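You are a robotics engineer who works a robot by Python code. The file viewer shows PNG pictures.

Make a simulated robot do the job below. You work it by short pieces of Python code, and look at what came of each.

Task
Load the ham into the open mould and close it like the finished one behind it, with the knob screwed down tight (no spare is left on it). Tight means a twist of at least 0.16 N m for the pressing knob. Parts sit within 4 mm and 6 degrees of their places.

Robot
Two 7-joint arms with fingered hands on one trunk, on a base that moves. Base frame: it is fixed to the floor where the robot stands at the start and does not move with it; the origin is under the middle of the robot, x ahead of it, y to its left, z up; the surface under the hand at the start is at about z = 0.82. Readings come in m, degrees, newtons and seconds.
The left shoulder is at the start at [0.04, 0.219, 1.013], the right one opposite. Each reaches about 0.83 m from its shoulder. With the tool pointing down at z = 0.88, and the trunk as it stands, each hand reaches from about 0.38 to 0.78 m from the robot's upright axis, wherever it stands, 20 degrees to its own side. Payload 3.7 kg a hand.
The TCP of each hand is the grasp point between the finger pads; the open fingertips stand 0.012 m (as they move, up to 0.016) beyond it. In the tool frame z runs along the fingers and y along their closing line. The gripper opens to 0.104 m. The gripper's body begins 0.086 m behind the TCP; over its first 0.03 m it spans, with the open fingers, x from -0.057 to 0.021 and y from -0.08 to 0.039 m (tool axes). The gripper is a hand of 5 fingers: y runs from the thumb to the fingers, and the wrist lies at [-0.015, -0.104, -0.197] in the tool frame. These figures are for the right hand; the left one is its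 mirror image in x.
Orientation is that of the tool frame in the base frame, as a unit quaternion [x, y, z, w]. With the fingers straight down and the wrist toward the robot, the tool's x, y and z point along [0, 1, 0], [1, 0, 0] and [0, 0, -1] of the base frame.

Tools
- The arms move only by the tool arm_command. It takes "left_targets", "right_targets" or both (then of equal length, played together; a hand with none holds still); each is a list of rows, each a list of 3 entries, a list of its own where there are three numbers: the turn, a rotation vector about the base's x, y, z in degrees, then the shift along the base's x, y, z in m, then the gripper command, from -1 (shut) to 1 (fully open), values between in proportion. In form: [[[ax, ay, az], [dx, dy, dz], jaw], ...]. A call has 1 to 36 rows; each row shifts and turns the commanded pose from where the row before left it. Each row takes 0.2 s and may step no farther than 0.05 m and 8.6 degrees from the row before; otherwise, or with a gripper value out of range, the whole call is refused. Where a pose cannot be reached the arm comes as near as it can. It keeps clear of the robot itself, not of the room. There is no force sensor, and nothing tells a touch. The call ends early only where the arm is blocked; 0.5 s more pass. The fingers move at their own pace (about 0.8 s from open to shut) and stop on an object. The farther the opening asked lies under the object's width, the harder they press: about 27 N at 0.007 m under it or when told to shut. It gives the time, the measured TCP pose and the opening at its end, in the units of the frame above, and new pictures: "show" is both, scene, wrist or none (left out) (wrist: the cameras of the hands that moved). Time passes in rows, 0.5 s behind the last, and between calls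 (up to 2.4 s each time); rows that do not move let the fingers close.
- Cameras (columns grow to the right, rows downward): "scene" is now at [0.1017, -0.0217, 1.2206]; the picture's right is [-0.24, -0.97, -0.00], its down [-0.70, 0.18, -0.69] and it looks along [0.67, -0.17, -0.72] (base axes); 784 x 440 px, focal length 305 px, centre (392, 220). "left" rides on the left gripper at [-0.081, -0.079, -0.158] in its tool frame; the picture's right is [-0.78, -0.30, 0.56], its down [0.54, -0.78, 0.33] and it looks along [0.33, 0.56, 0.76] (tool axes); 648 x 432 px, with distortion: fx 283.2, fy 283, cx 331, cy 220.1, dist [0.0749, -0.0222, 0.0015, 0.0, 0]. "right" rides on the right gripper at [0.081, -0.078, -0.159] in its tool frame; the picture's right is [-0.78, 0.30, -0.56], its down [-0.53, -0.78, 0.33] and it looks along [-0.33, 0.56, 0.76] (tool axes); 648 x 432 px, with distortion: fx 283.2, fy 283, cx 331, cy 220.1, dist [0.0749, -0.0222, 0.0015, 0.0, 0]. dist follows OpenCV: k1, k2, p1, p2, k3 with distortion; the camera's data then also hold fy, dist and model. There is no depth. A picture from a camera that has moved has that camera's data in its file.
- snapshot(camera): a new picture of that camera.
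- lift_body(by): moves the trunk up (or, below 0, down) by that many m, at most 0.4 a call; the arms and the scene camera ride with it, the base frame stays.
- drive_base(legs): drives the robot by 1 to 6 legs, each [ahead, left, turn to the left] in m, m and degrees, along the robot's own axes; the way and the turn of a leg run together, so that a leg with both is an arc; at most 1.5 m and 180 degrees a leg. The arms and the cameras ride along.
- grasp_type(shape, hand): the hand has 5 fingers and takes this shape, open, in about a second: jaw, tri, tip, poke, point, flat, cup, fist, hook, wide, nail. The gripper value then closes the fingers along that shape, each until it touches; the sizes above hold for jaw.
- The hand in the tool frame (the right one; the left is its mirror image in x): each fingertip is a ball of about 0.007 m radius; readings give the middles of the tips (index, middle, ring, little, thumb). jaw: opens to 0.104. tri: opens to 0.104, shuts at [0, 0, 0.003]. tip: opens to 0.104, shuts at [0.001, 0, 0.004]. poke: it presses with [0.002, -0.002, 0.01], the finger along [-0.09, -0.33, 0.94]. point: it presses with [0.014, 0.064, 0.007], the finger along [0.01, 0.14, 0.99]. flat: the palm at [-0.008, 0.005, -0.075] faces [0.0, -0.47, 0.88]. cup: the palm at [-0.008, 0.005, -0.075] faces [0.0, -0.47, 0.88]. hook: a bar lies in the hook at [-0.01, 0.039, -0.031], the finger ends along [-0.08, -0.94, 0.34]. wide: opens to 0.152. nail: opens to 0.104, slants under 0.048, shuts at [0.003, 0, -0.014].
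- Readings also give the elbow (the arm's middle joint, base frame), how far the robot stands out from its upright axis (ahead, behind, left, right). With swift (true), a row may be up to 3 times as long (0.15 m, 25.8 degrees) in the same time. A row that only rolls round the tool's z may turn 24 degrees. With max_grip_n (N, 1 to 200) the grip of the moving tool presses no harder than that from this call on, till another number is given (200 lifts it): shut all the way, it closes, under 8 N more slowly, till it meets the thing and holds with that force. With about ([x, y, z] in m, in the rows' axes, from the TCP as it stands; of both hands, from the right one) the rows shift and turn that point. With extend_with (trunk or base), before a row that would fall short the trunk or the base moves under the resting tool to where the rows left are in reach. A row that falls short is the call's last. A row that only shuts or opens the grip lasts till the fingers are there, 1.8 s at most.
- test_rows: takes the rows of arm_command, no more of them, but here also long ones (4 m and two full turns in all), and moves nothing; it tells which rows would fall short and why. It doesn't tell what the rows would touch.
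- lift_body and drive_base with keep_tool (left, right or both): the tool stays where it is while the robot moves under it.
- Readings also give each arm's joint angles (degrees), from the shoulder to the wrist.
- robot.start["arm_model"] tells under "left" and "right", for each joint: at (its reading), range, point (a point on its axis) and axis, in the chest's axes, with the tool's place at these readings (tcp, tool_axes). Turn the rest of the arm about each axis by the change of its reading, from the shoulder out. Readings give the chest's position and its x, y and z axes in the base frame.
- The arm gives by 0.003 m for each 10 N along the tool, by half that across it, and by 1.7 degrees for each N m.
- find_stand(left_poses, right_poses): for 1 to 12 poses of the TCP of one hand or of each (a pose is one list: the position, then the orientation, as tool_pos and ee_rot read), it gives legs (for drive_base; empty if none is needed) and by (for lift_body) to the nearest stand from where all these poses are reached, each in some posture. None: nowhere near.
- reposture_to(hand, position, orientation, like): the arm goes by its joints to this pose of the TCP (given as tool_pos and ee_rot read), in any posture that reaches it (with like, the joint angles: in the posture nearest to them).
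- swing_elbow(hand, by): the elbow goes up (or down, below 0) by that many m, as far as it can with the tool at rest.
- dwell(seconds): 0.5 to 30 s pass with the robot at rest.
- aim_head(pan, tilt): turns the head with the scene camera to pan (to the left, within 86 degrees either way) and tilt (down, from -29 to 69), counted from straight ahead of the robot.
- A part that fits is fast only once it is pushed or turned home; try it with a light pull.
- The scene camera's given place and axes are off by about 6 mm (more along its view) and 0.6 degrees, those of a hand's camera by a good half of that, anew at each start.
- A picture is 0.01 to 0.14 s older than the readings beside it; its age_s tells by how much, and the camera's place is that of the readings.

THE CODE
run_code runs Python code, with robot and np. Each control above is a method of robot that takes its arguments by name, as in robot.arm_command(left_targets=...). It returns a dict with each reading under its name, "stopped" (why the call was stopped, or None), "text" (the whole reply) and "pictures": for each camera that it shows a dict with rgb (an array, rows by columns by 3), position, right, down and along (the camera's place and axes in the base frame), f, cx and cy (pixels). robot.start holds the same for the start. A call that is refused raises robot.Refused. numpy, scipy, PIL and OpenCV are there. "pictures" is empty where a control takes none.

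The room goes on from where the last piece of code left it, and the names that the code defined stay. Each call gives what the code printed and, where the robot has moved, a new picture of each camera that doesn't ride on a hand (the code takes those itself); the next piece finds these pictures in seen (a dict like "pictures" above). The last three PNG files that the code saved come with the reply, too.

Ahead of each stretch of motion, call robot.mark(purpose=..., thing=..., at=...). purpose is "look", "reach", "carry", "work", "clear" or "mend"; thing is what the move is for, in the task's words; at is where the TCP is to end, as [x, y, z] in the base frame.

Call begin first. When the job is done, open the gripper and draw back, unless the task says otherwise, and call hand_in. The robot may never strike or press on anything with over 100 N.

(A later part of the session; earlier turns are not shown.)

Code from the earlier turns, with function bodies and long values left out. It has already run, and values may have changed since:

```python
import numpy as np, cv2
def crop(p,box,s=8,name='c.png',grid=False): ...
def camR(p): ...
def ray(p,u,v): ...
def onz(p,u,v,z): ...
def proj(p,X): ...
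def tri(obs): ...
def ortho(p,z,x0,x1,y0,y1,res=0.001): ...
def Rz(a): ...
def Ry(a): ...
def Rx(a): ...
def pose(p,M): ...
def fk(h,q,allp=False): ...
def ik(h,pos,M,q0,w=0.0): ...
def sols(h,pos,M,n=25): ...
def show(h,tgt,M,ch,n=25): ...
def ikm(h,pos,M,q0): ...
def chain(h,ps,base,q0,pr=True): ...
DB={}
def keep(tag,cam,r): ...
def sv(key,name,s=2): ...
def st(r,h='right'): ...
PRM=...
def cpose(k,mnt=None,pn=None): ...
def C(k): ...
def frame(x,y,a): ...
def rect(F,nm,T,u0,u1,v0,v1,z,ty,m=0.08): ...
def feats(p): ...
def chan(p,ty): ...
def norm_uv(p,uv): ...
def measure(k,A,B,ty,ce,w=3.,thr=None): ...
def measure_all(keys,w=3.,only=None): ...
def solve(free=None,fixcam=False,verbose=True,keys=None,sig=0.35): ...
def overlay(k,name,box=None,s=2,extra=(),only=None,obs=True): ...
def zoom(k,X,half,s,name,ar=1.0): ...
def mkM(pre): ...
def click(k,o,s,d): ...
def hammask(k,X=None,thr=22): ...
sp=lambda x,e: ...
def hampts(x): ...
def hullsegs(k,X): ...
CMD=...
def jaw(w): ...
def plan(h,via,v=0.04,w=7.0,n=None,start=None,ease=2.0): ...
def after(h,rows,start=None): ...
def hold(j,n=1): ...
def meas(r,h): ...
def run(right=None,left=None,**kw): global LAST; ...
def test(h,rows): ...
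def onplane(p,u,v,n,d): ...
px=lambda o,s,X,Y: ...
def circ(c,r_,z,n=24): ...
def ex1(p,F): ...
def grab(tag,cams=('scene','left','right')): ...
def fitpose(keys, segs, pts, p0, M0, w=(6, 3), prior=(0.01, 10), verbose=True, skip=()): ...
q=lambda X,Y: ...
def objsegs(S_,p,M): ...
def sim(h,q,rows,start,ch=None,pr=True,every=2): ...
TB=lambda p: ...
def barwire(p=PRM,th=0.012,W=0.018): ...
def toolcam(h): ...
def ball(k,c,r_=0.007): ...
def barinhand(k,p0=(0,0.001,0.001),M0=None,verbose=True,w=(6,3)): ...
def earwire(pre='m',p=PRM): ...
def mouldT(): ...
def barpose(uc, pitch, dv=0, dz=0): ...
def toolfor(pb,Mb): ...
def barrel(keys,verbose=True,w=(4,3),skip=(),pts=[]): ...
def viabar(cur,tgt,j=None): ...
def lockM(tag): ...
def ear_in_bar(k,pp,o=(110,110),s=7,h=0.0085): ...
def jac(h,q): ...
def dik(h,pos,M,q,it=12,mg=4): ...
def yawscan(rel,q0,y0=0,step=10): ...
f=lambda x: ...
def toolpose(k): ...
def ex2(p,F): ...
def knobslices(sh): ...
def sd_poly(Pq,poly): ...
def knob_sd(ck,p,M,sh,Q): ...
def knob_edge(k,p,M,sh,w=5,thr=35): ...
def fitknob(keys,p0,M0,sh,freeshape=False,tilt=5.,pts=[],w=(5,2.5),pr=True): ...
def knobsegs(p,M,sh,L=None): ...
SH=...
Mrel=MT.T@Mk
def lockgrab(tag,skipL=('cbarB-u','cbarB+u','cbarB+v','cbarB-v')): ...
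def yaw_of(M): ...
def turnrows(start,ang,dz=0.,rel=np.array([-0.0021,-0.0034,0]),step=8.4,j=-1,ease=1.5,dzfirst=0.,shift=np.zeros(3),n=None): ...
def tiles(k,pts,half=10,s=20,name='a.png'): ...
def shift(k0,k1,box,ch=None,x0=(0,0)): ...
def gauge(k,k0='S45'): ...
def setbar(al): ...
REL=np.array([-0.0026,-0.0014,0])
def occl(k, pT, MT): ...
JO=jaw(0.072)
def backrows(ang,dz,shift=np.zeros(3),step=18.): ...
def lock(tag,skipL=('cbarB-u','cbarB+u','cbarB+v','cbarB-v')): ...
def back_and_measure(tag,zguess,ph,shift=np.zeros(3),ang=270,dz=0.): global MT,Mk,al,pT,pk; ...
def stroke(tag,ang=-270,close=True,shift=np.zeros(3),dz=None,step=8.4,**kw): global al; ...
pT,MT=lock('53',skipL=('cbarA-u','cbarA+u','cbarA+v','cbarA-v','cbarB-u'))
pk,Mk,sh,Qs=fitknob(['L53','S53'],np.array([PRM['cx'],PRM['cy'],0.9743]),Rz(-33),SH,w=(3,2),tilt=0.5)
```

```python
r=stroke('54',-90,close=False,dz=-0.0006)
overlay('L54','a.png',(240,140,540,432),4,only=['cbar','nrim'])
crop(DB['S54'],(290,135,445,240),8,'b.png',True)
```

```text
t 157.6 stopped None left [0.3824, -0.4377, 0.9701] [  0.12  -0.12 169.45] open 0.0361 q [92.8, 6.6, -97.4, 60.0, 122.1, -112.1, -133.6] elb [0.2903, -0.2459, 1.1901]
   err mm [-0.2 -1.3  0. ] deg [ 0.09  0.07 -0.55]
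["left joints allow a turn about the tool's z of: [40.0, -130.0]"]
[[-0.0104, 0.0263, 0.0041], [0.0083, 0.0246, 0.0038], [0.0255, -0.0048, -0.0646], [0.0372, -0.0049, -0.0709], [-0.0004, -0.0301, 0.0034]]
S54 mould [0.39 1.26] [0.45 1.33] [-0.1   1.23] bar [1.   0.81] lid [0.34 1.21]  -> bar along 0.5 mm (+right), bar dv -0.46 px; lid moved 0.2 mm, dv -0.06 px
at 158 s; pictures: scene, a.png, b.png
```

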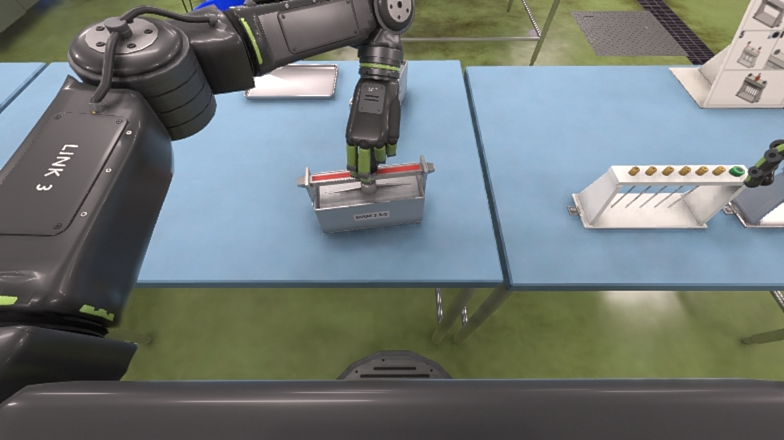

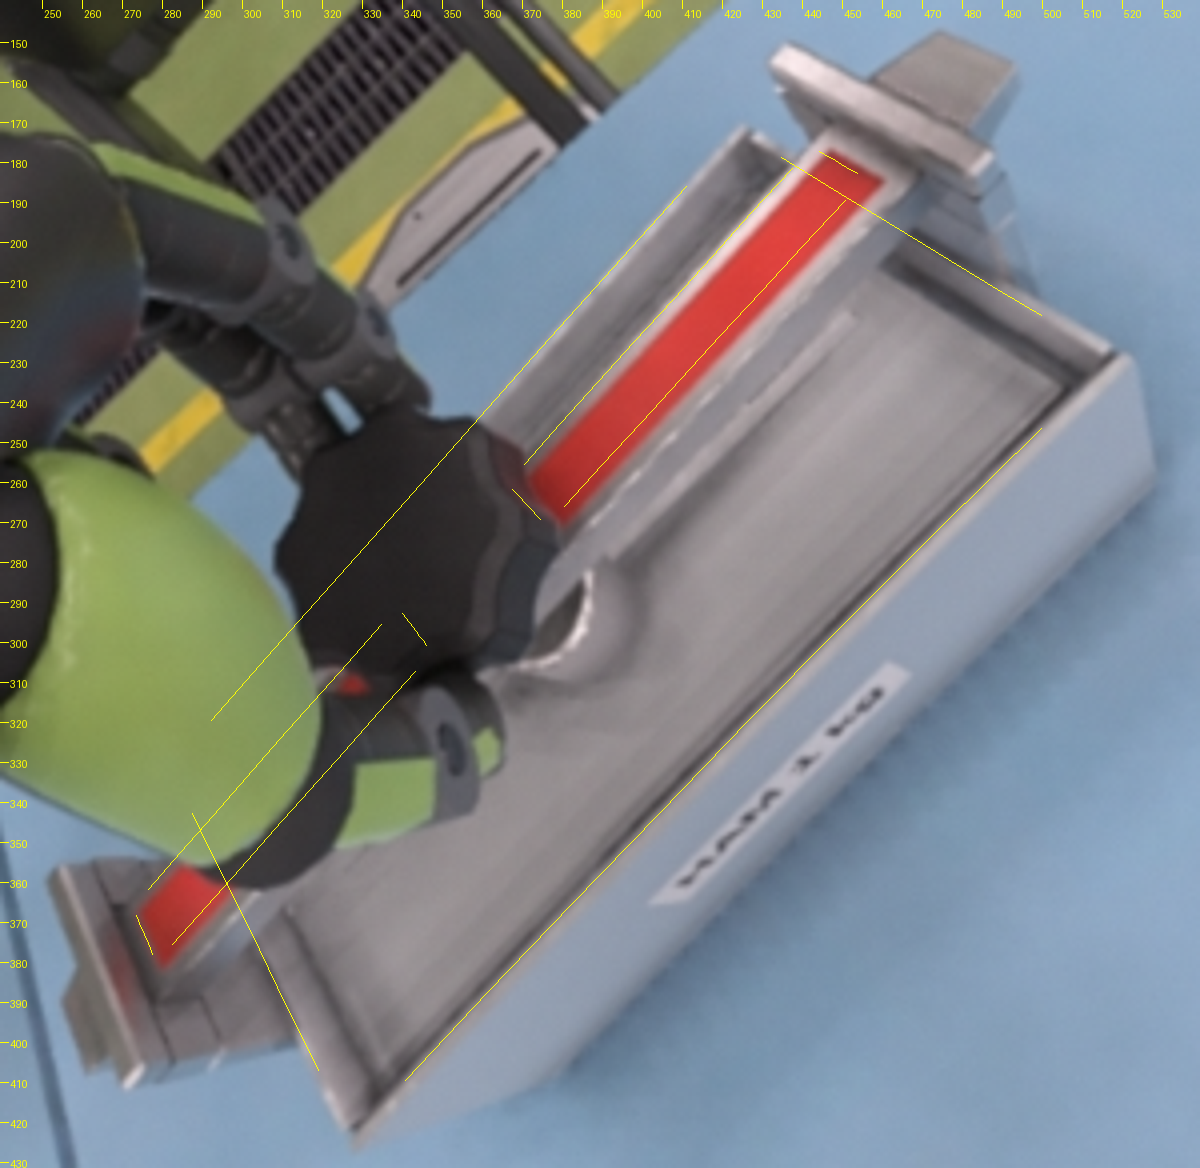

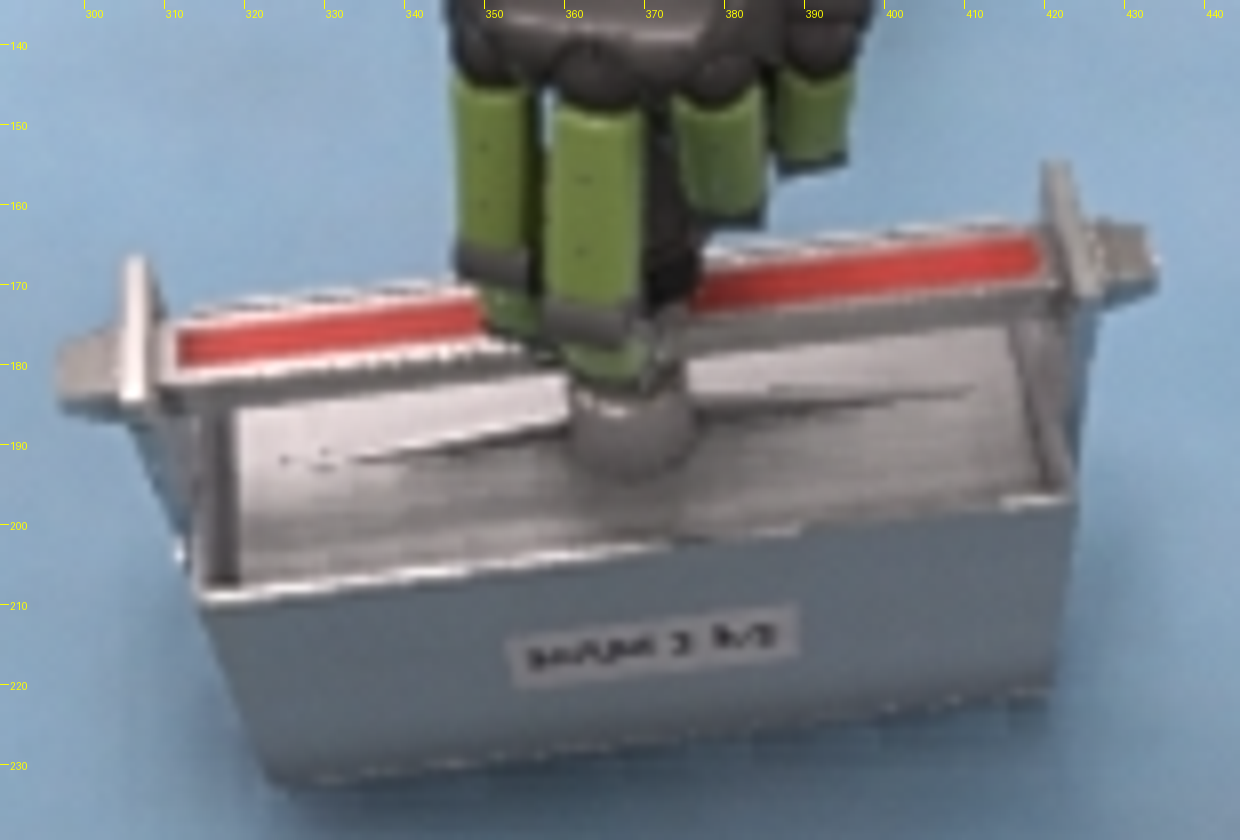

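```python
def inhand(k,z=-0.0045):
    pT_,MT_=toolpose(k)
    p_,M_,_,Q_=fitknob([k],pT_+MT_@[-0.0021,-0.0034,z],MT_@Mrel,SH,w=(4,2.5,2),tilt=0.5,pr=False)
    Mr=Mrel.T@MT_.T@M_
    print(k,'rel',np.round(MT_.T@(p_-pT_)*1000,1),'lag %.1f'%np.degrees(np.arctan2(Mr[1,0],Mr[0,0])),len(Q_[k]))
    return p_,M_
for k in ('L44','L45','L46','L47','L48','L49','L50','L51','L52','L53','L54'): p_,M_=inhand(k)
overlay('L54','a.png',(275,223,395,323),8,extra=knobsegs(p_,M_,SH,0.05),only=['far'])
```

```text
L44 rel [-1.7 -2.7 -3.5] lag 1.0 51
L45 rel [-1.6 -2.8 -4.1] lag 0.6 48
L46 rel [-1.8 -3.1 -4.1] lag -0.9 48
L47 rel [-2.  -3.1 -3.6] lag 1.0 49
L48 rel [-2.2 -3.  -2.2] lag 0.7 80
L49 rel [-2.5 -2.9 -2.3] lag 1.0 51
L50 rel [-1.1 -2.3 -3.4] lag 0.6 79
L51 rel [-1.8 -2.4 -3.5] lag 1.1 47
L52 rel [-1.8 -3.2 -4.4] lag 1.3 69
L53 rel [-2.4 -4.1 -3.5] lag 3.0 43
L54 rel [-2.9 -3.2 -3.1] lag 2.7 47
at 158 s; pictures: a.png
```

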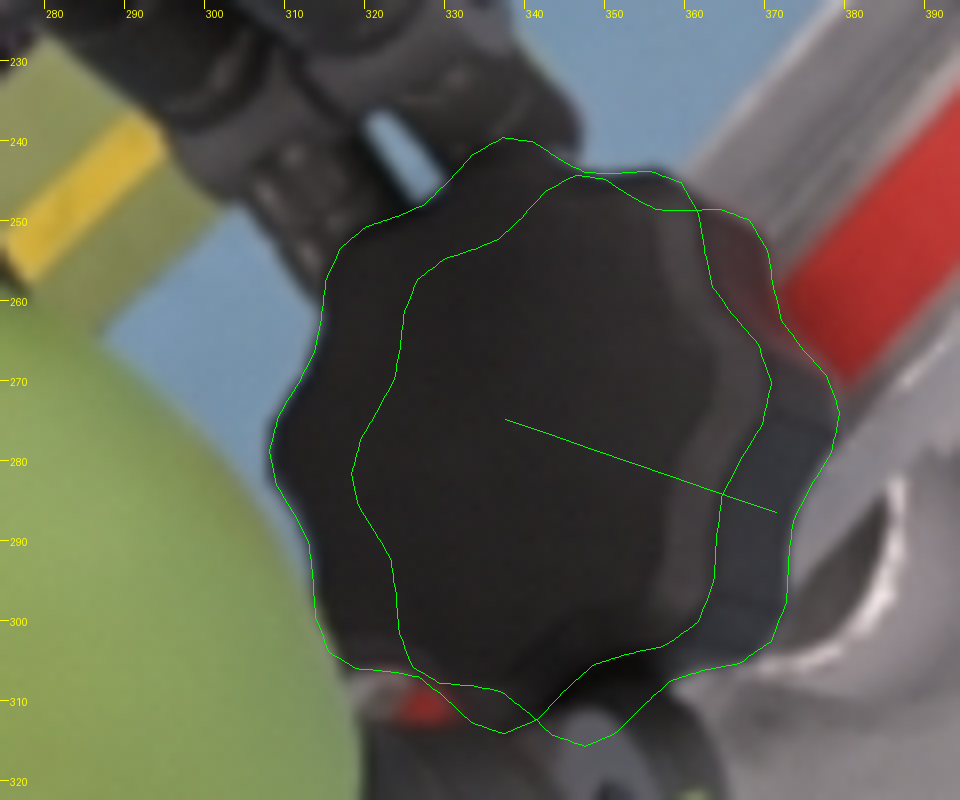

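```python
back_and_measure('55',0.9736,-31,ang=271.5)
```

```text
t 162.8 stopped None left [0.3797, -0.4344, 0.9701] [ 0.09 -0.26 81.05] open 0.072 q [108.0, 3.2, -112.8, 89.6, 97.0, -104.6, 160.9] elb [0.2786, -0.2682, 1.2659]
   err mm [-2.3 -2.1  0. ] deg [ 0.22 -0.13 -0.45]
["left joints allow a turn about the tool's z of: [130.0, -40.0]"]
S55 mould [0.01 0.26] [0.06 0.21] [0.09 0.29] bar [-0.01 -0.3 ] lid [-0.16  0.41]  -> bar along -1.0 mm (+right), bar dv -0.55 px; lid moved -0.4 mm, dv 0.16 px
tool [ 0.3808 -0.4329  0.9708] vs cmd [-1.3 -0.6  0.8] [ 0.37 -0.27 -0.44]
{'L55': 71, 'S55': 50} med 0.24 p [ 0.3837 -0.4338  0.9736] axis [-0.0017 -0.0042  1.    ] phase -31.5 sd [0.13 0.15 0.22 0.48 0.44 0.47]
rel [-0.003  -0.0004 -0.0028] bar 0.3833471085116666 -0.43421587580321425
at 163 s; pictures: scene, a.png, b.png
```

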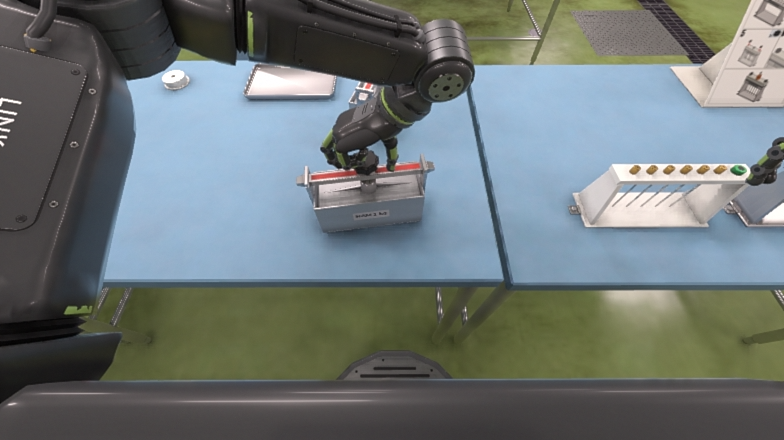

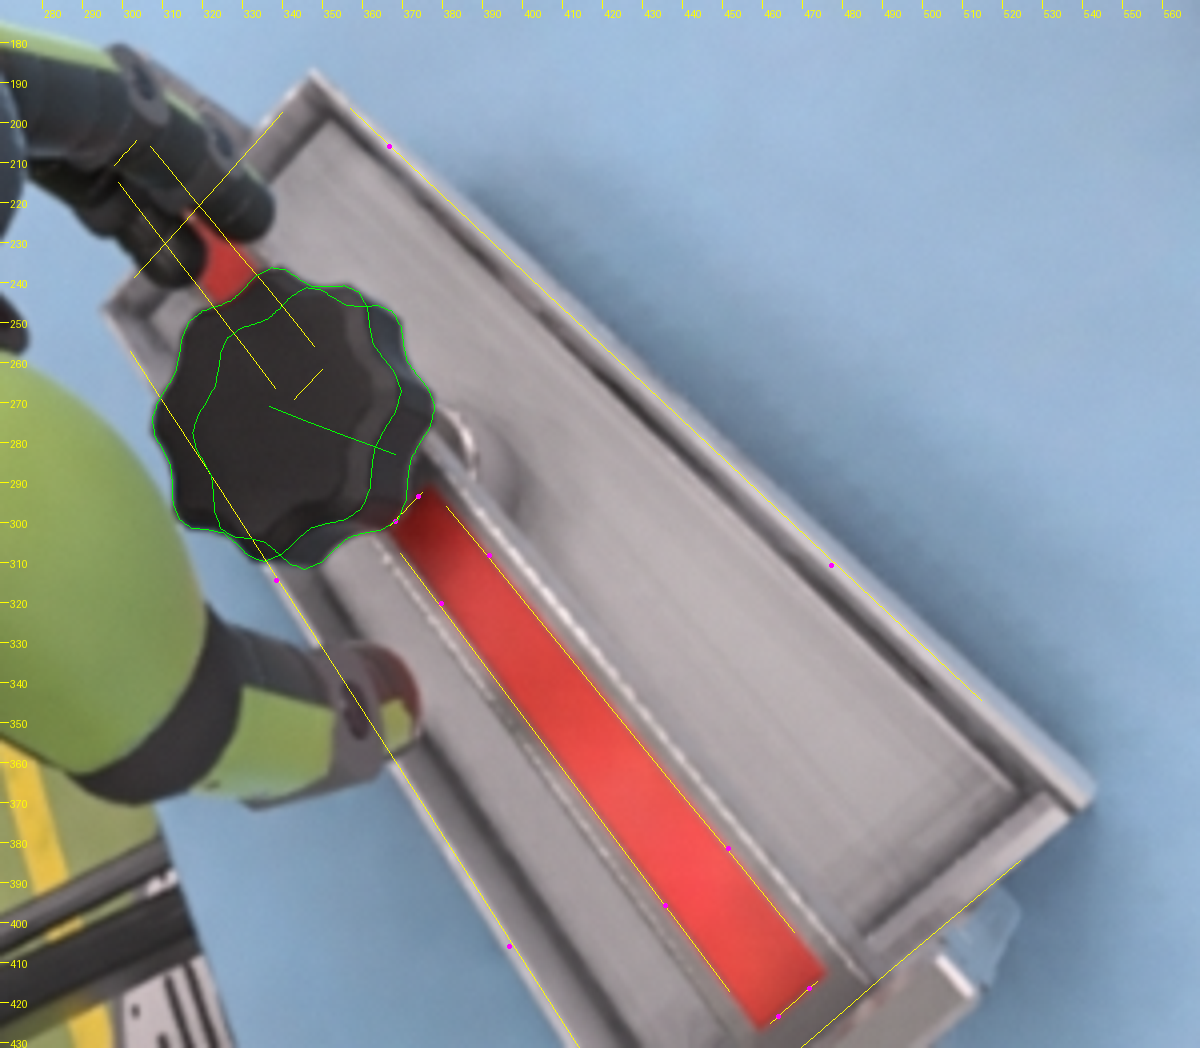

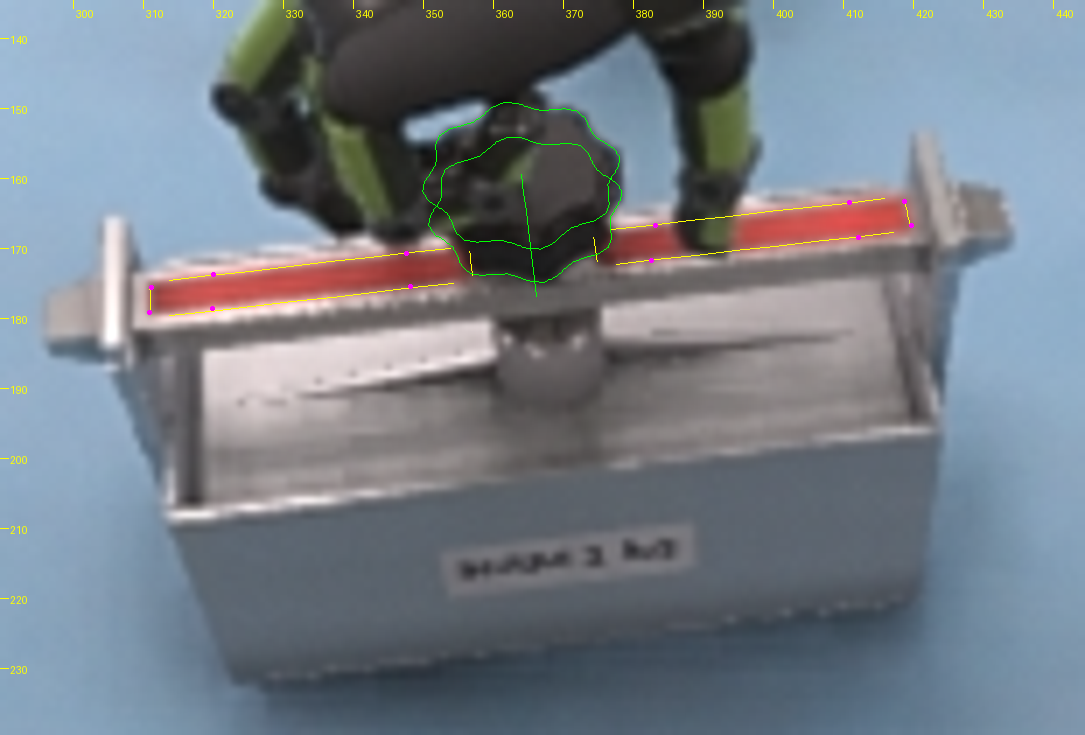

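```python
run_rows=[[[0,0,0],[0.0008,0.0015,0],JO]]
p0,M0,j0=CMD['left']
st_=(p0+[0.0008,0.0015,0],M0,-1)
rows=[[[0,0,0],[0.0008,0.0015,0],jaw(0.062)],[[0,0,0],[0,0,0],-1]]+turnrows(st_,-126.5,dz=-0.001,rel=REL)
robot.mark(purpose='work',thing='pressing knob',at=[float(x) for x in after('left',rows)[0]])
r=run(left=rows); grab('56',('scene','left')); print(r['left_fingertips']); al=gauge('S56'); setbar(al)
p_,M_=inhand('L56')
overlay('L56','a.png',(270,130,510,432),4,only=['cbar','nrim'],extra=knobsegs(p_,M_,SH,0.0465))
crop(DB['S56'],(290,135,445,240),8,'b.png',True)
```

```text
t 167.9 stopped None left [0.3877, -0.4337, 0.9691] [ -0.42  -0.08 -45.33] open 0.0384 q [115.8, 35.0, -123.2, 115.3, 75.2, -34.5, 44.6] elb [0.2187, -0.0957, 1.2817]
   err mm [-0.3 -2.   0. ] deg [-0.41  0.08 -0.33]
["left joints allow a turn about the tool's z of: [10.0, -170.0]"]
[[-0.0085, 0.0263, 0.004], [0.0083, 0.0241, 0.0046], [0.0248, -0.0037, -0.0656], [0.0368, -0.0054, -0.0698], [-0.0002, -0.0294, 0.0023]]
S56 mould [0.52 0.49] [0.17 0.5 ] [0.39 0.28] bar [1.07 0.12] lid [0.16 0.32]  -> bar along 0.4 mm (+right), bar dv -0.30 px; lid moved -0.4 mm, dv -0.11 px
L56 rel [-3.3 -3.  -3.7] lag 2.8 47
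at 168 s; pictures: scene, a.png, b.png
```

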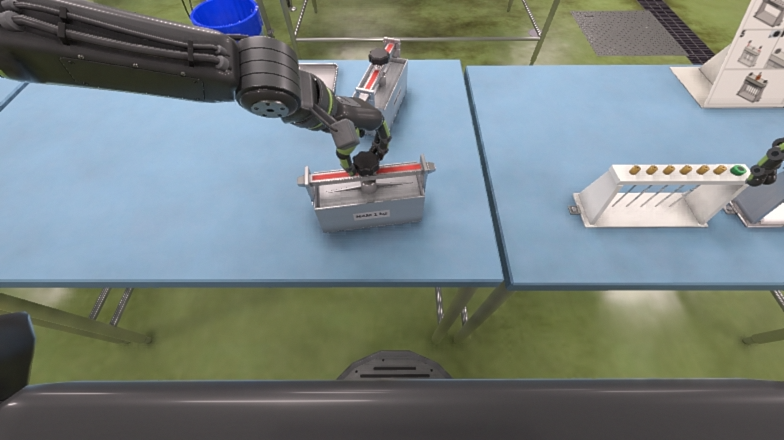

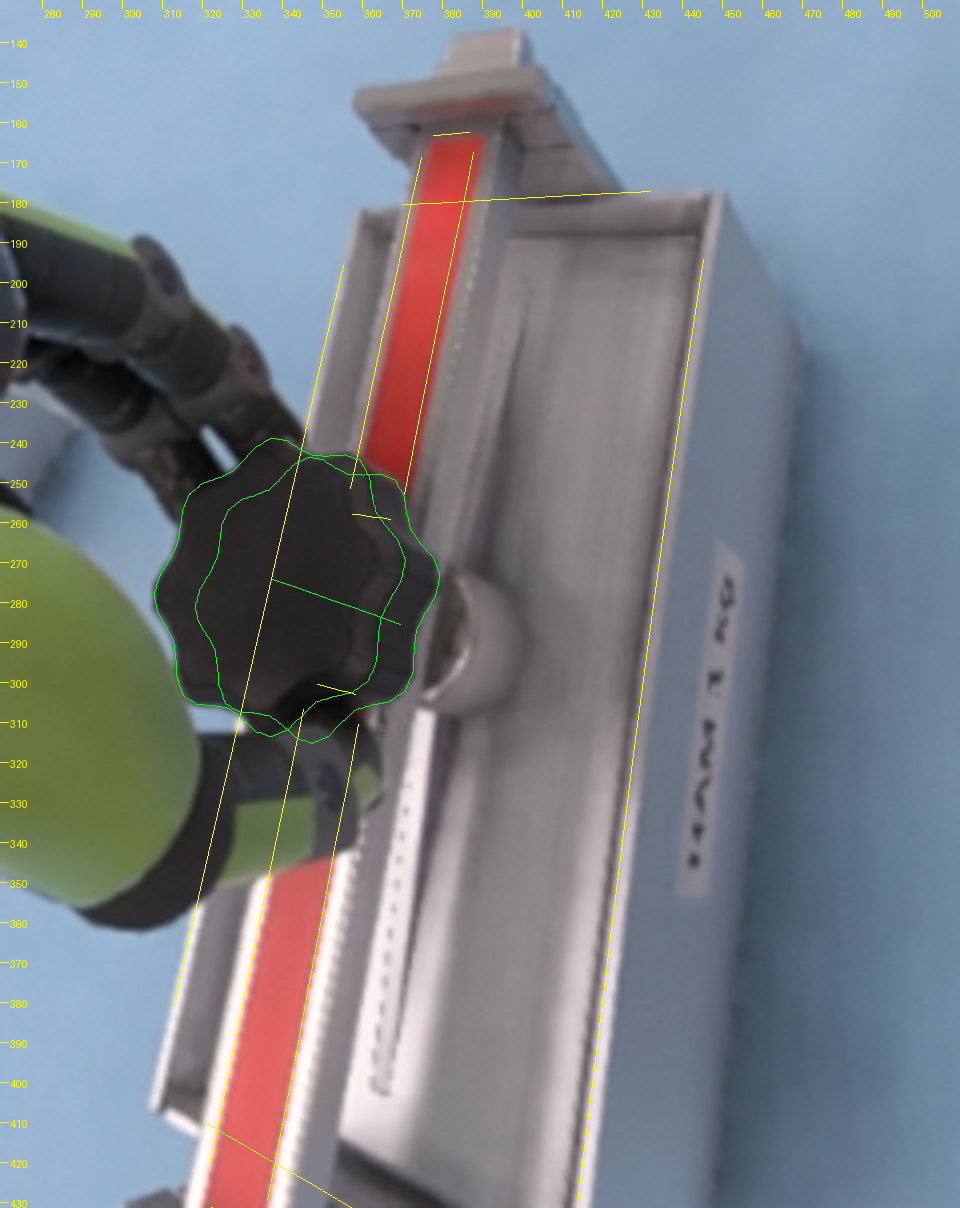

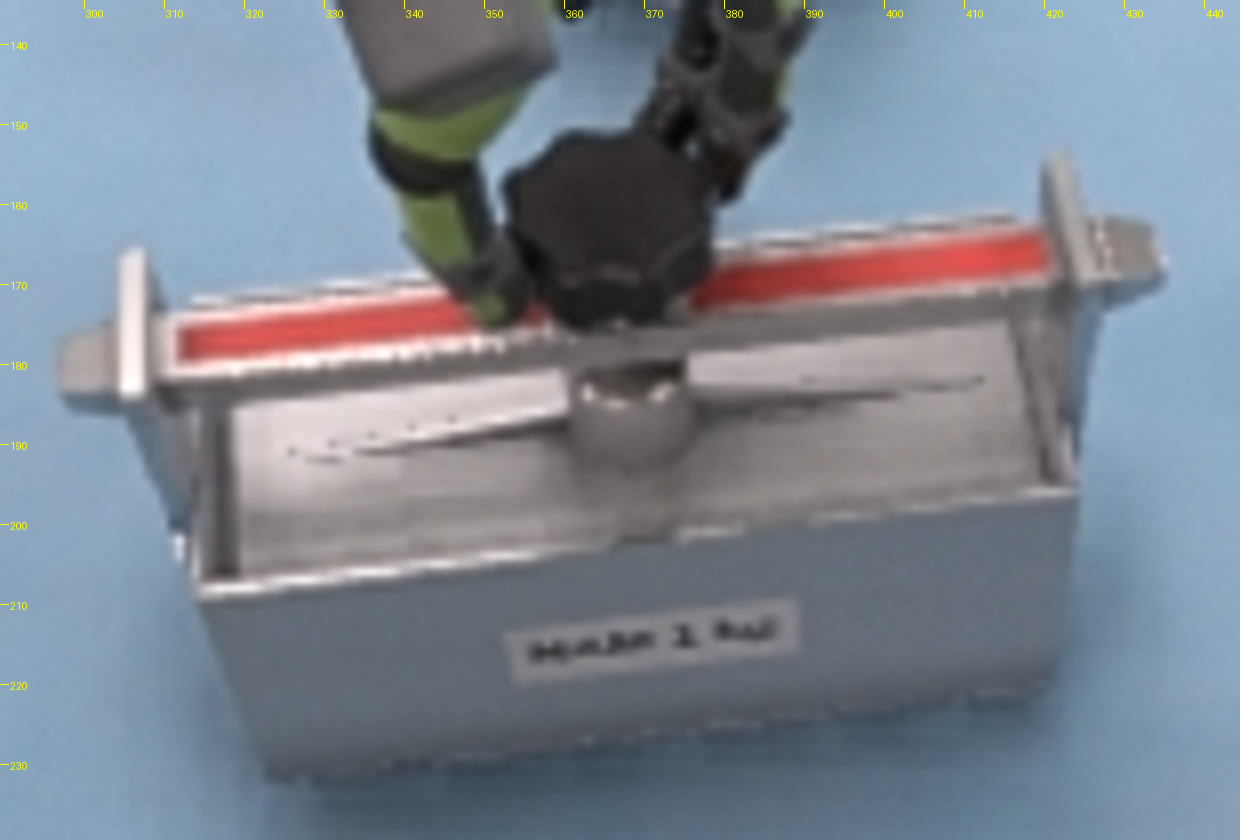

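```python
def piece(tag,ang,**kw):
    r=stroke(tag,ang,close=False,**kw)
    p_,M_=inhand('L'+tag)
    overlay('L'+tag,'a.png',(240,130,560,432),3,only=['cbar','nrim'],extra=knobsegs(p_,M_,SH,0.0465))
    crop(DB['S'+tag],(290,135,445,240),6,'b.png',True)
    return r
r=piece('57',-55)
```

```text
t 169.9 stopped None left [0.3861, -0.4367, 0.9687] [  -0.28   -0.09 -100.33] open 0.0387 q [96.5, 34.5, -101.2, 92.1, 125.0, -57.3, -54.4] elb [0.243, -0.1051, 1.1996]
   err mm [-1.4 -2.3  0.1] deg [-0.22  0.13 -0.33]
["left joints allow a turn about the tool's z of: [130.0, -40.0]"]
[[-0.0085, 0.0263, 0.004], [0.0083, 0.0241, 0.0046], [0.0248, -0.0037, -0.0656], [0.0368, -0.0054, -0.0698], [0.0012, -0.0297, 0.0036]]
S57 mould [0.38 0.83] [0.6  0.66] [0.11 0.73] bar [0.95 0.64] lid [0.69 0.65]  -> bar along 0.2 mm (+right), bar dv -0.10 px; lid moved 0.6 mm, dv -0.09 px
L57 rel [-2.5 -2.8 -3.3] lag 2.3 44
at 170 s; pictures: scene, a.png, b.png
```

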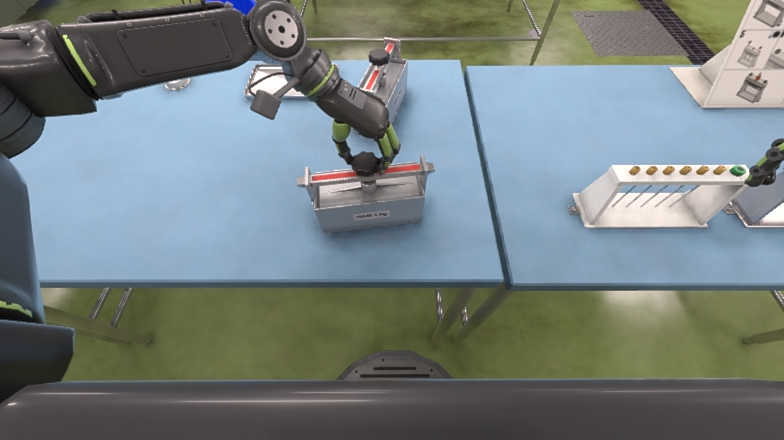

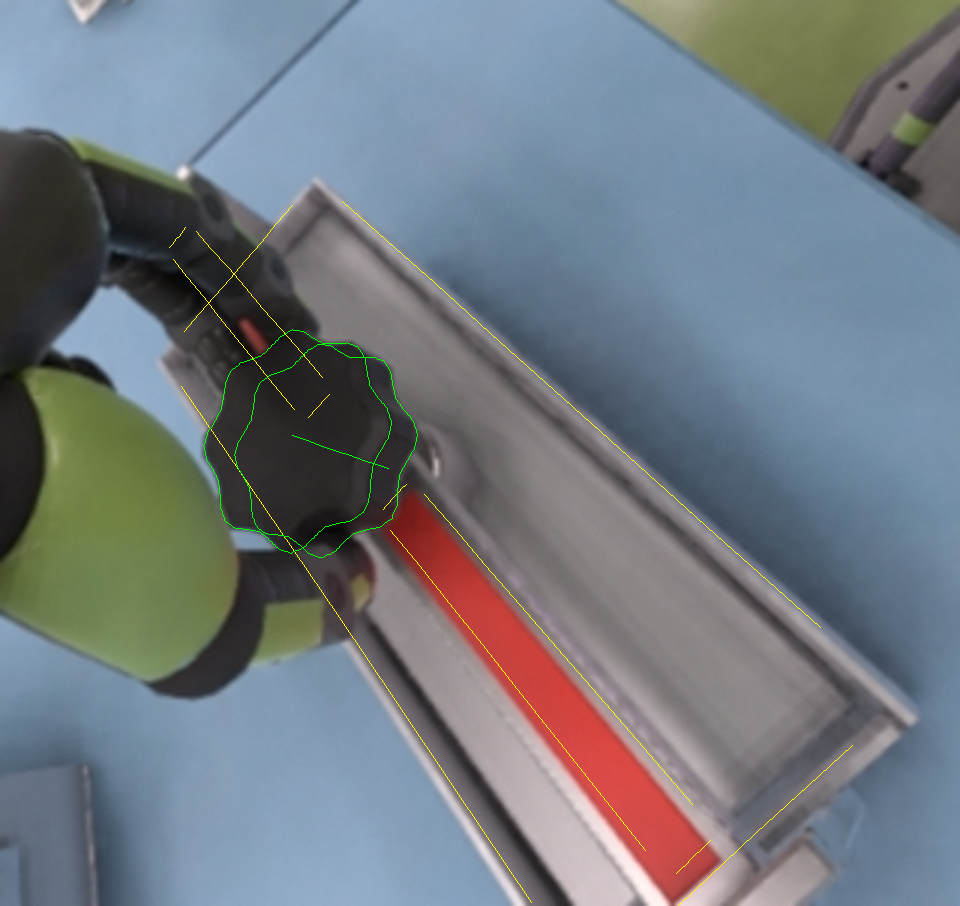

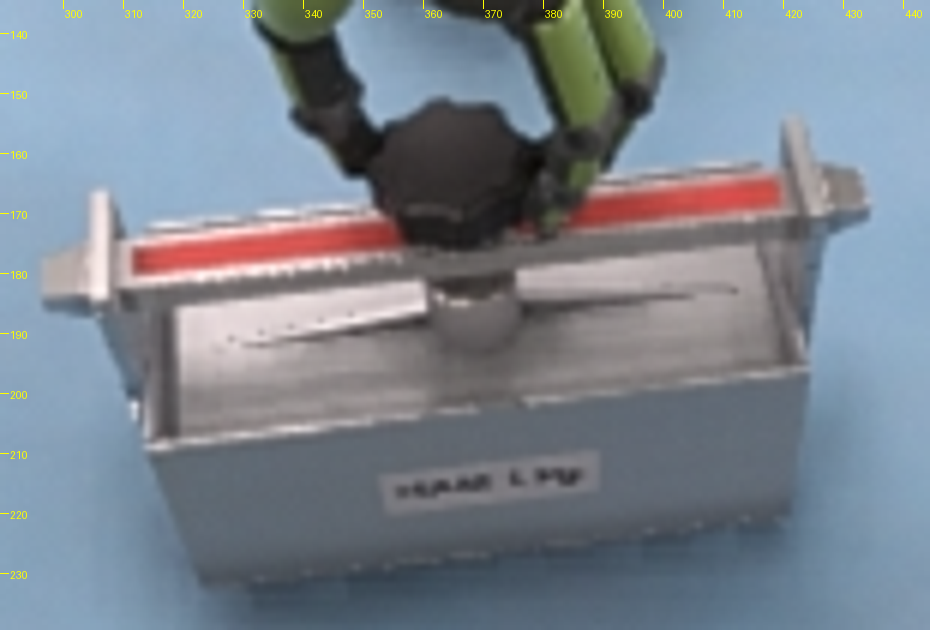

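```python
r=piece('58',-38)
```

```text
t 171.5 stopped None left [0.3838, -0.4373, 0.9676] [  -0.21   -0.21 -138.26] open 0.0382 q [92.3, 22.5, -96.0, 73.9, 130.8, -84.8, -90.5] elb [0.2709, -0.1651, 1.1888]
   err mm [-2.1 -1.9 -0.8] deg [-0.21  0.09 -0.26]
["left joints allow a turn about the tool's z of: [100.0, -80.0]"]
[[-0.0085, 0.0263, 0.004], [0.0098, 0.024, 0.0027], [0.0248, -0.0037, -0.0656], [0.0368, -0.0054, -0.0698], [-0.0006, -0.0308, 0.0032]]
S58 mould [0.44 1.27] [0.6  1.46] [-0.01  1.26] bar [0.57 1.42] lid [0.21 1.06]  -> bar along -0.5 mm (+right), bar dv 0.09 px; lid moved -0.3 mm, dv -0.27 px
L58 rel [-2.9 -3.  -3.1] lag 3.1 36
at 172 s; pictures: scene, a.png, b.png
```

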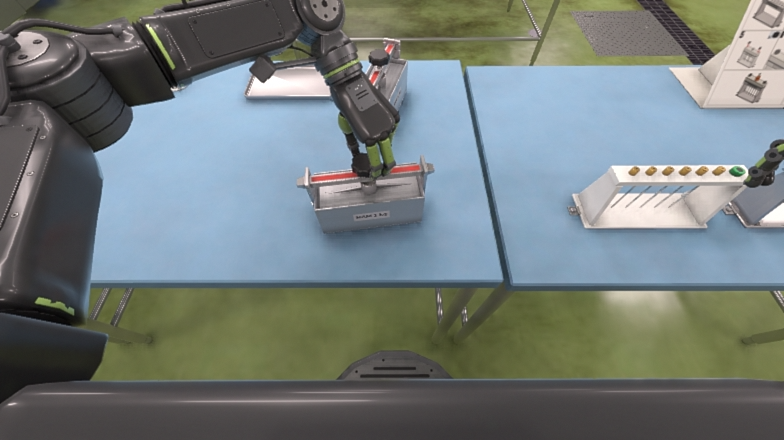

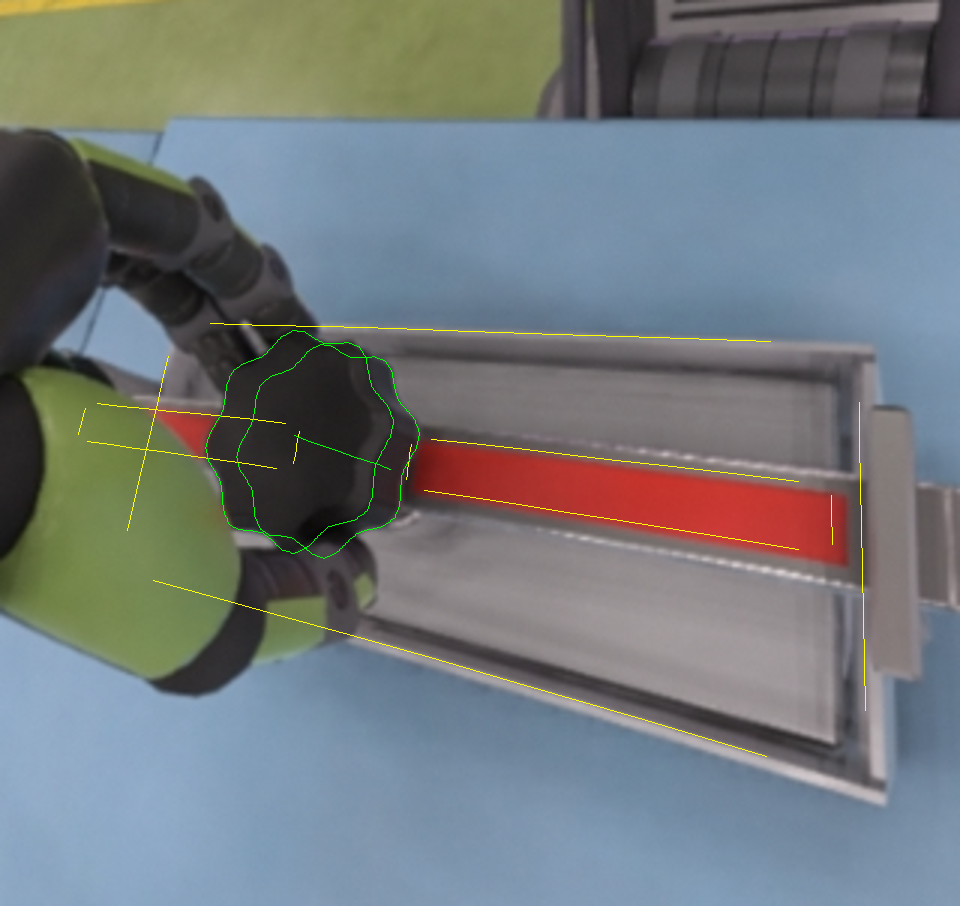

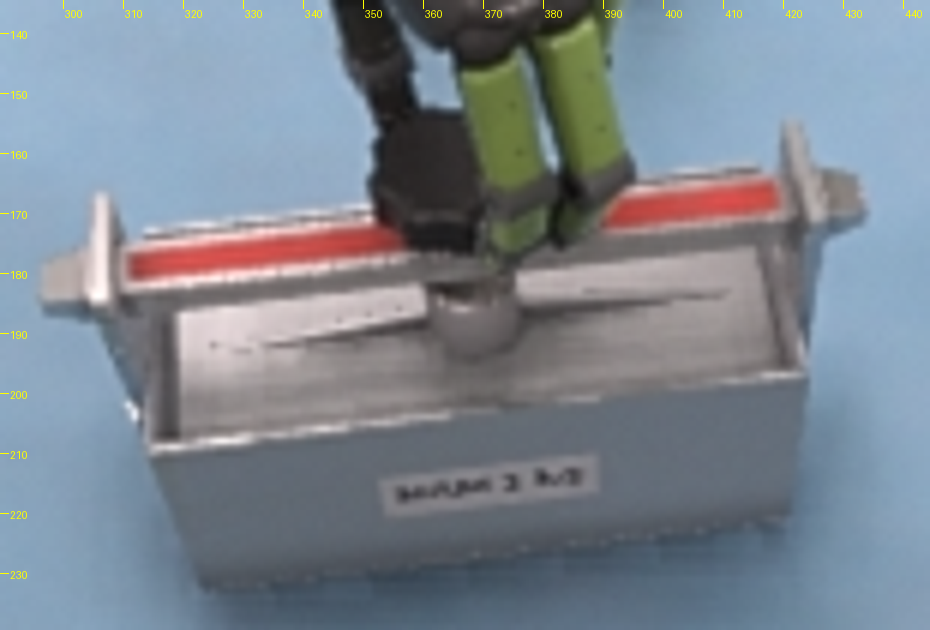

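```python
r=piece('59',-52)
```

```text
t 173.4 stopped None left [0.3815, -0.4367, 0.9681] [  0.72  -0.24 169.86] open 0.0383 q [93.6, 6.5, -98.4, 59.7, 123.2, -112.3, -133.8] elb [0.2921, -0.249, 1.1881]
   err mm [-1.9 -1.8  0.2] deg [ 0.2   0.47 -0.14]
["left joints allow a turn about the tool's z of: [40.0, -130.0]"]
[[-0.0088, 0.027, 0.0039], [0.0085, 0.0237, 0.0033], [0.0248, -0.0037, -0.0656], [0.0368, -0.0054, -0.0698], [-0.0003, -0.0295, 0.003]]
S59 mould [-0.04 -0.49] [-0.23 -0.55] [-0.04 -0.69] bar [-1.09 -1.12] lid [ 0.12 -1.  ]  -> bar along -2.7 mm (+right), bar dv -0.54 px; lid moved 0.4 mm, dv -0.42 px
L59 rel [-3.1 -2.2 -3.8] lag 2.6 48
at 173 s; pictures: scene, a.png, b.png
```

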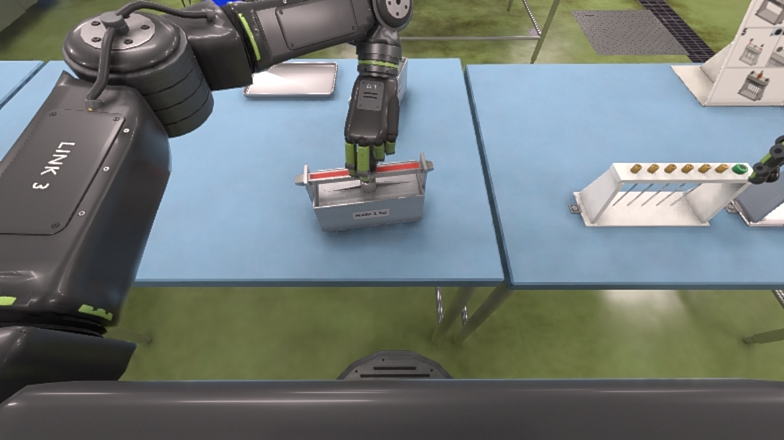

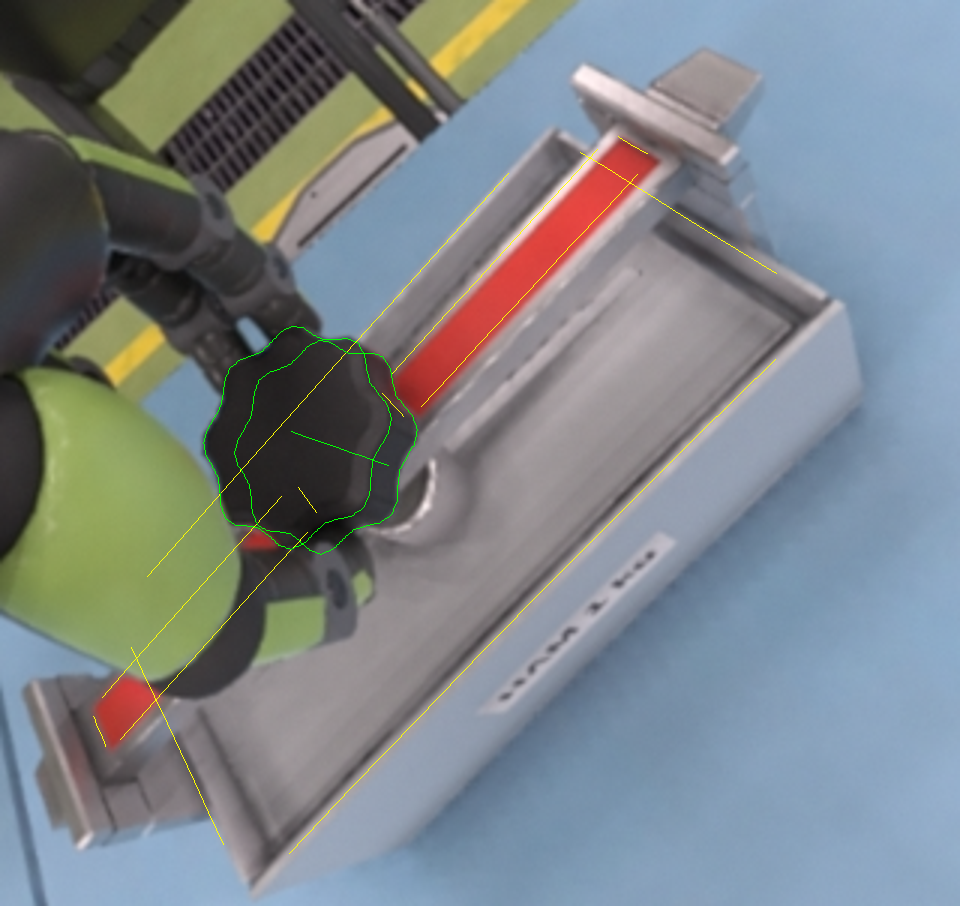

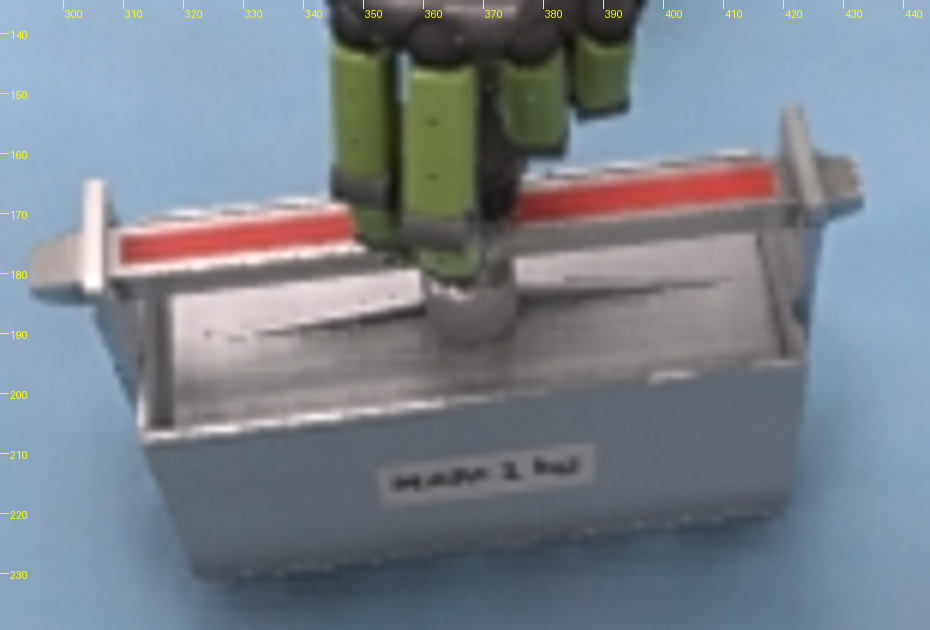

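```python
back_and_measure('60',0.9714,-31,ang=271.5)
```

```text
t 178.6 stopped None left [0.3813, -0.4318, 0.9663] [ 0.09 -0.26 81.4 ] open 0.0735 q [108.2, 3.1, -114.2, 89.6, 97.3, -103.2, 161.0] elb [0.2753, -0.2645, 1.2686]
   err mm [-1.5 -1.  -1.6] deg [ 0.22 -0.13 -0.1 ]
["left joints allow a turn about the tool's z of: [130.0, -20.0]"]
S60 mould [0.04 0.99] [0.17 0.99] [0.35 1.16] bar [-0.03  0.74] lid [0.08 1.1 ]  -> bar along -1.3 mm (+right), bar dv -0.30 px; lid moved -0.2 mm, dv 0.06 px
tool [ 0.3832 -0.4317  0.9681] vs cmd [ 0.4 -0.9  0.2] [ 0.28 -0.18 -0.11]
{'L60': 67, 'S60': 45} med 0.33 p [ 0.3835 -0.433   0.9718] axis [-0.0013 -0.0104  0.9999] phase -31.5 sd [0.13 0.16 0.24 0.67 0.44 0.51]
rel [-0.0005 -0.0012 -0.0037] bar 0.3833076166700111 -0.4339331524722472
at 179 s; pictures: scene, a.png, b.png
```

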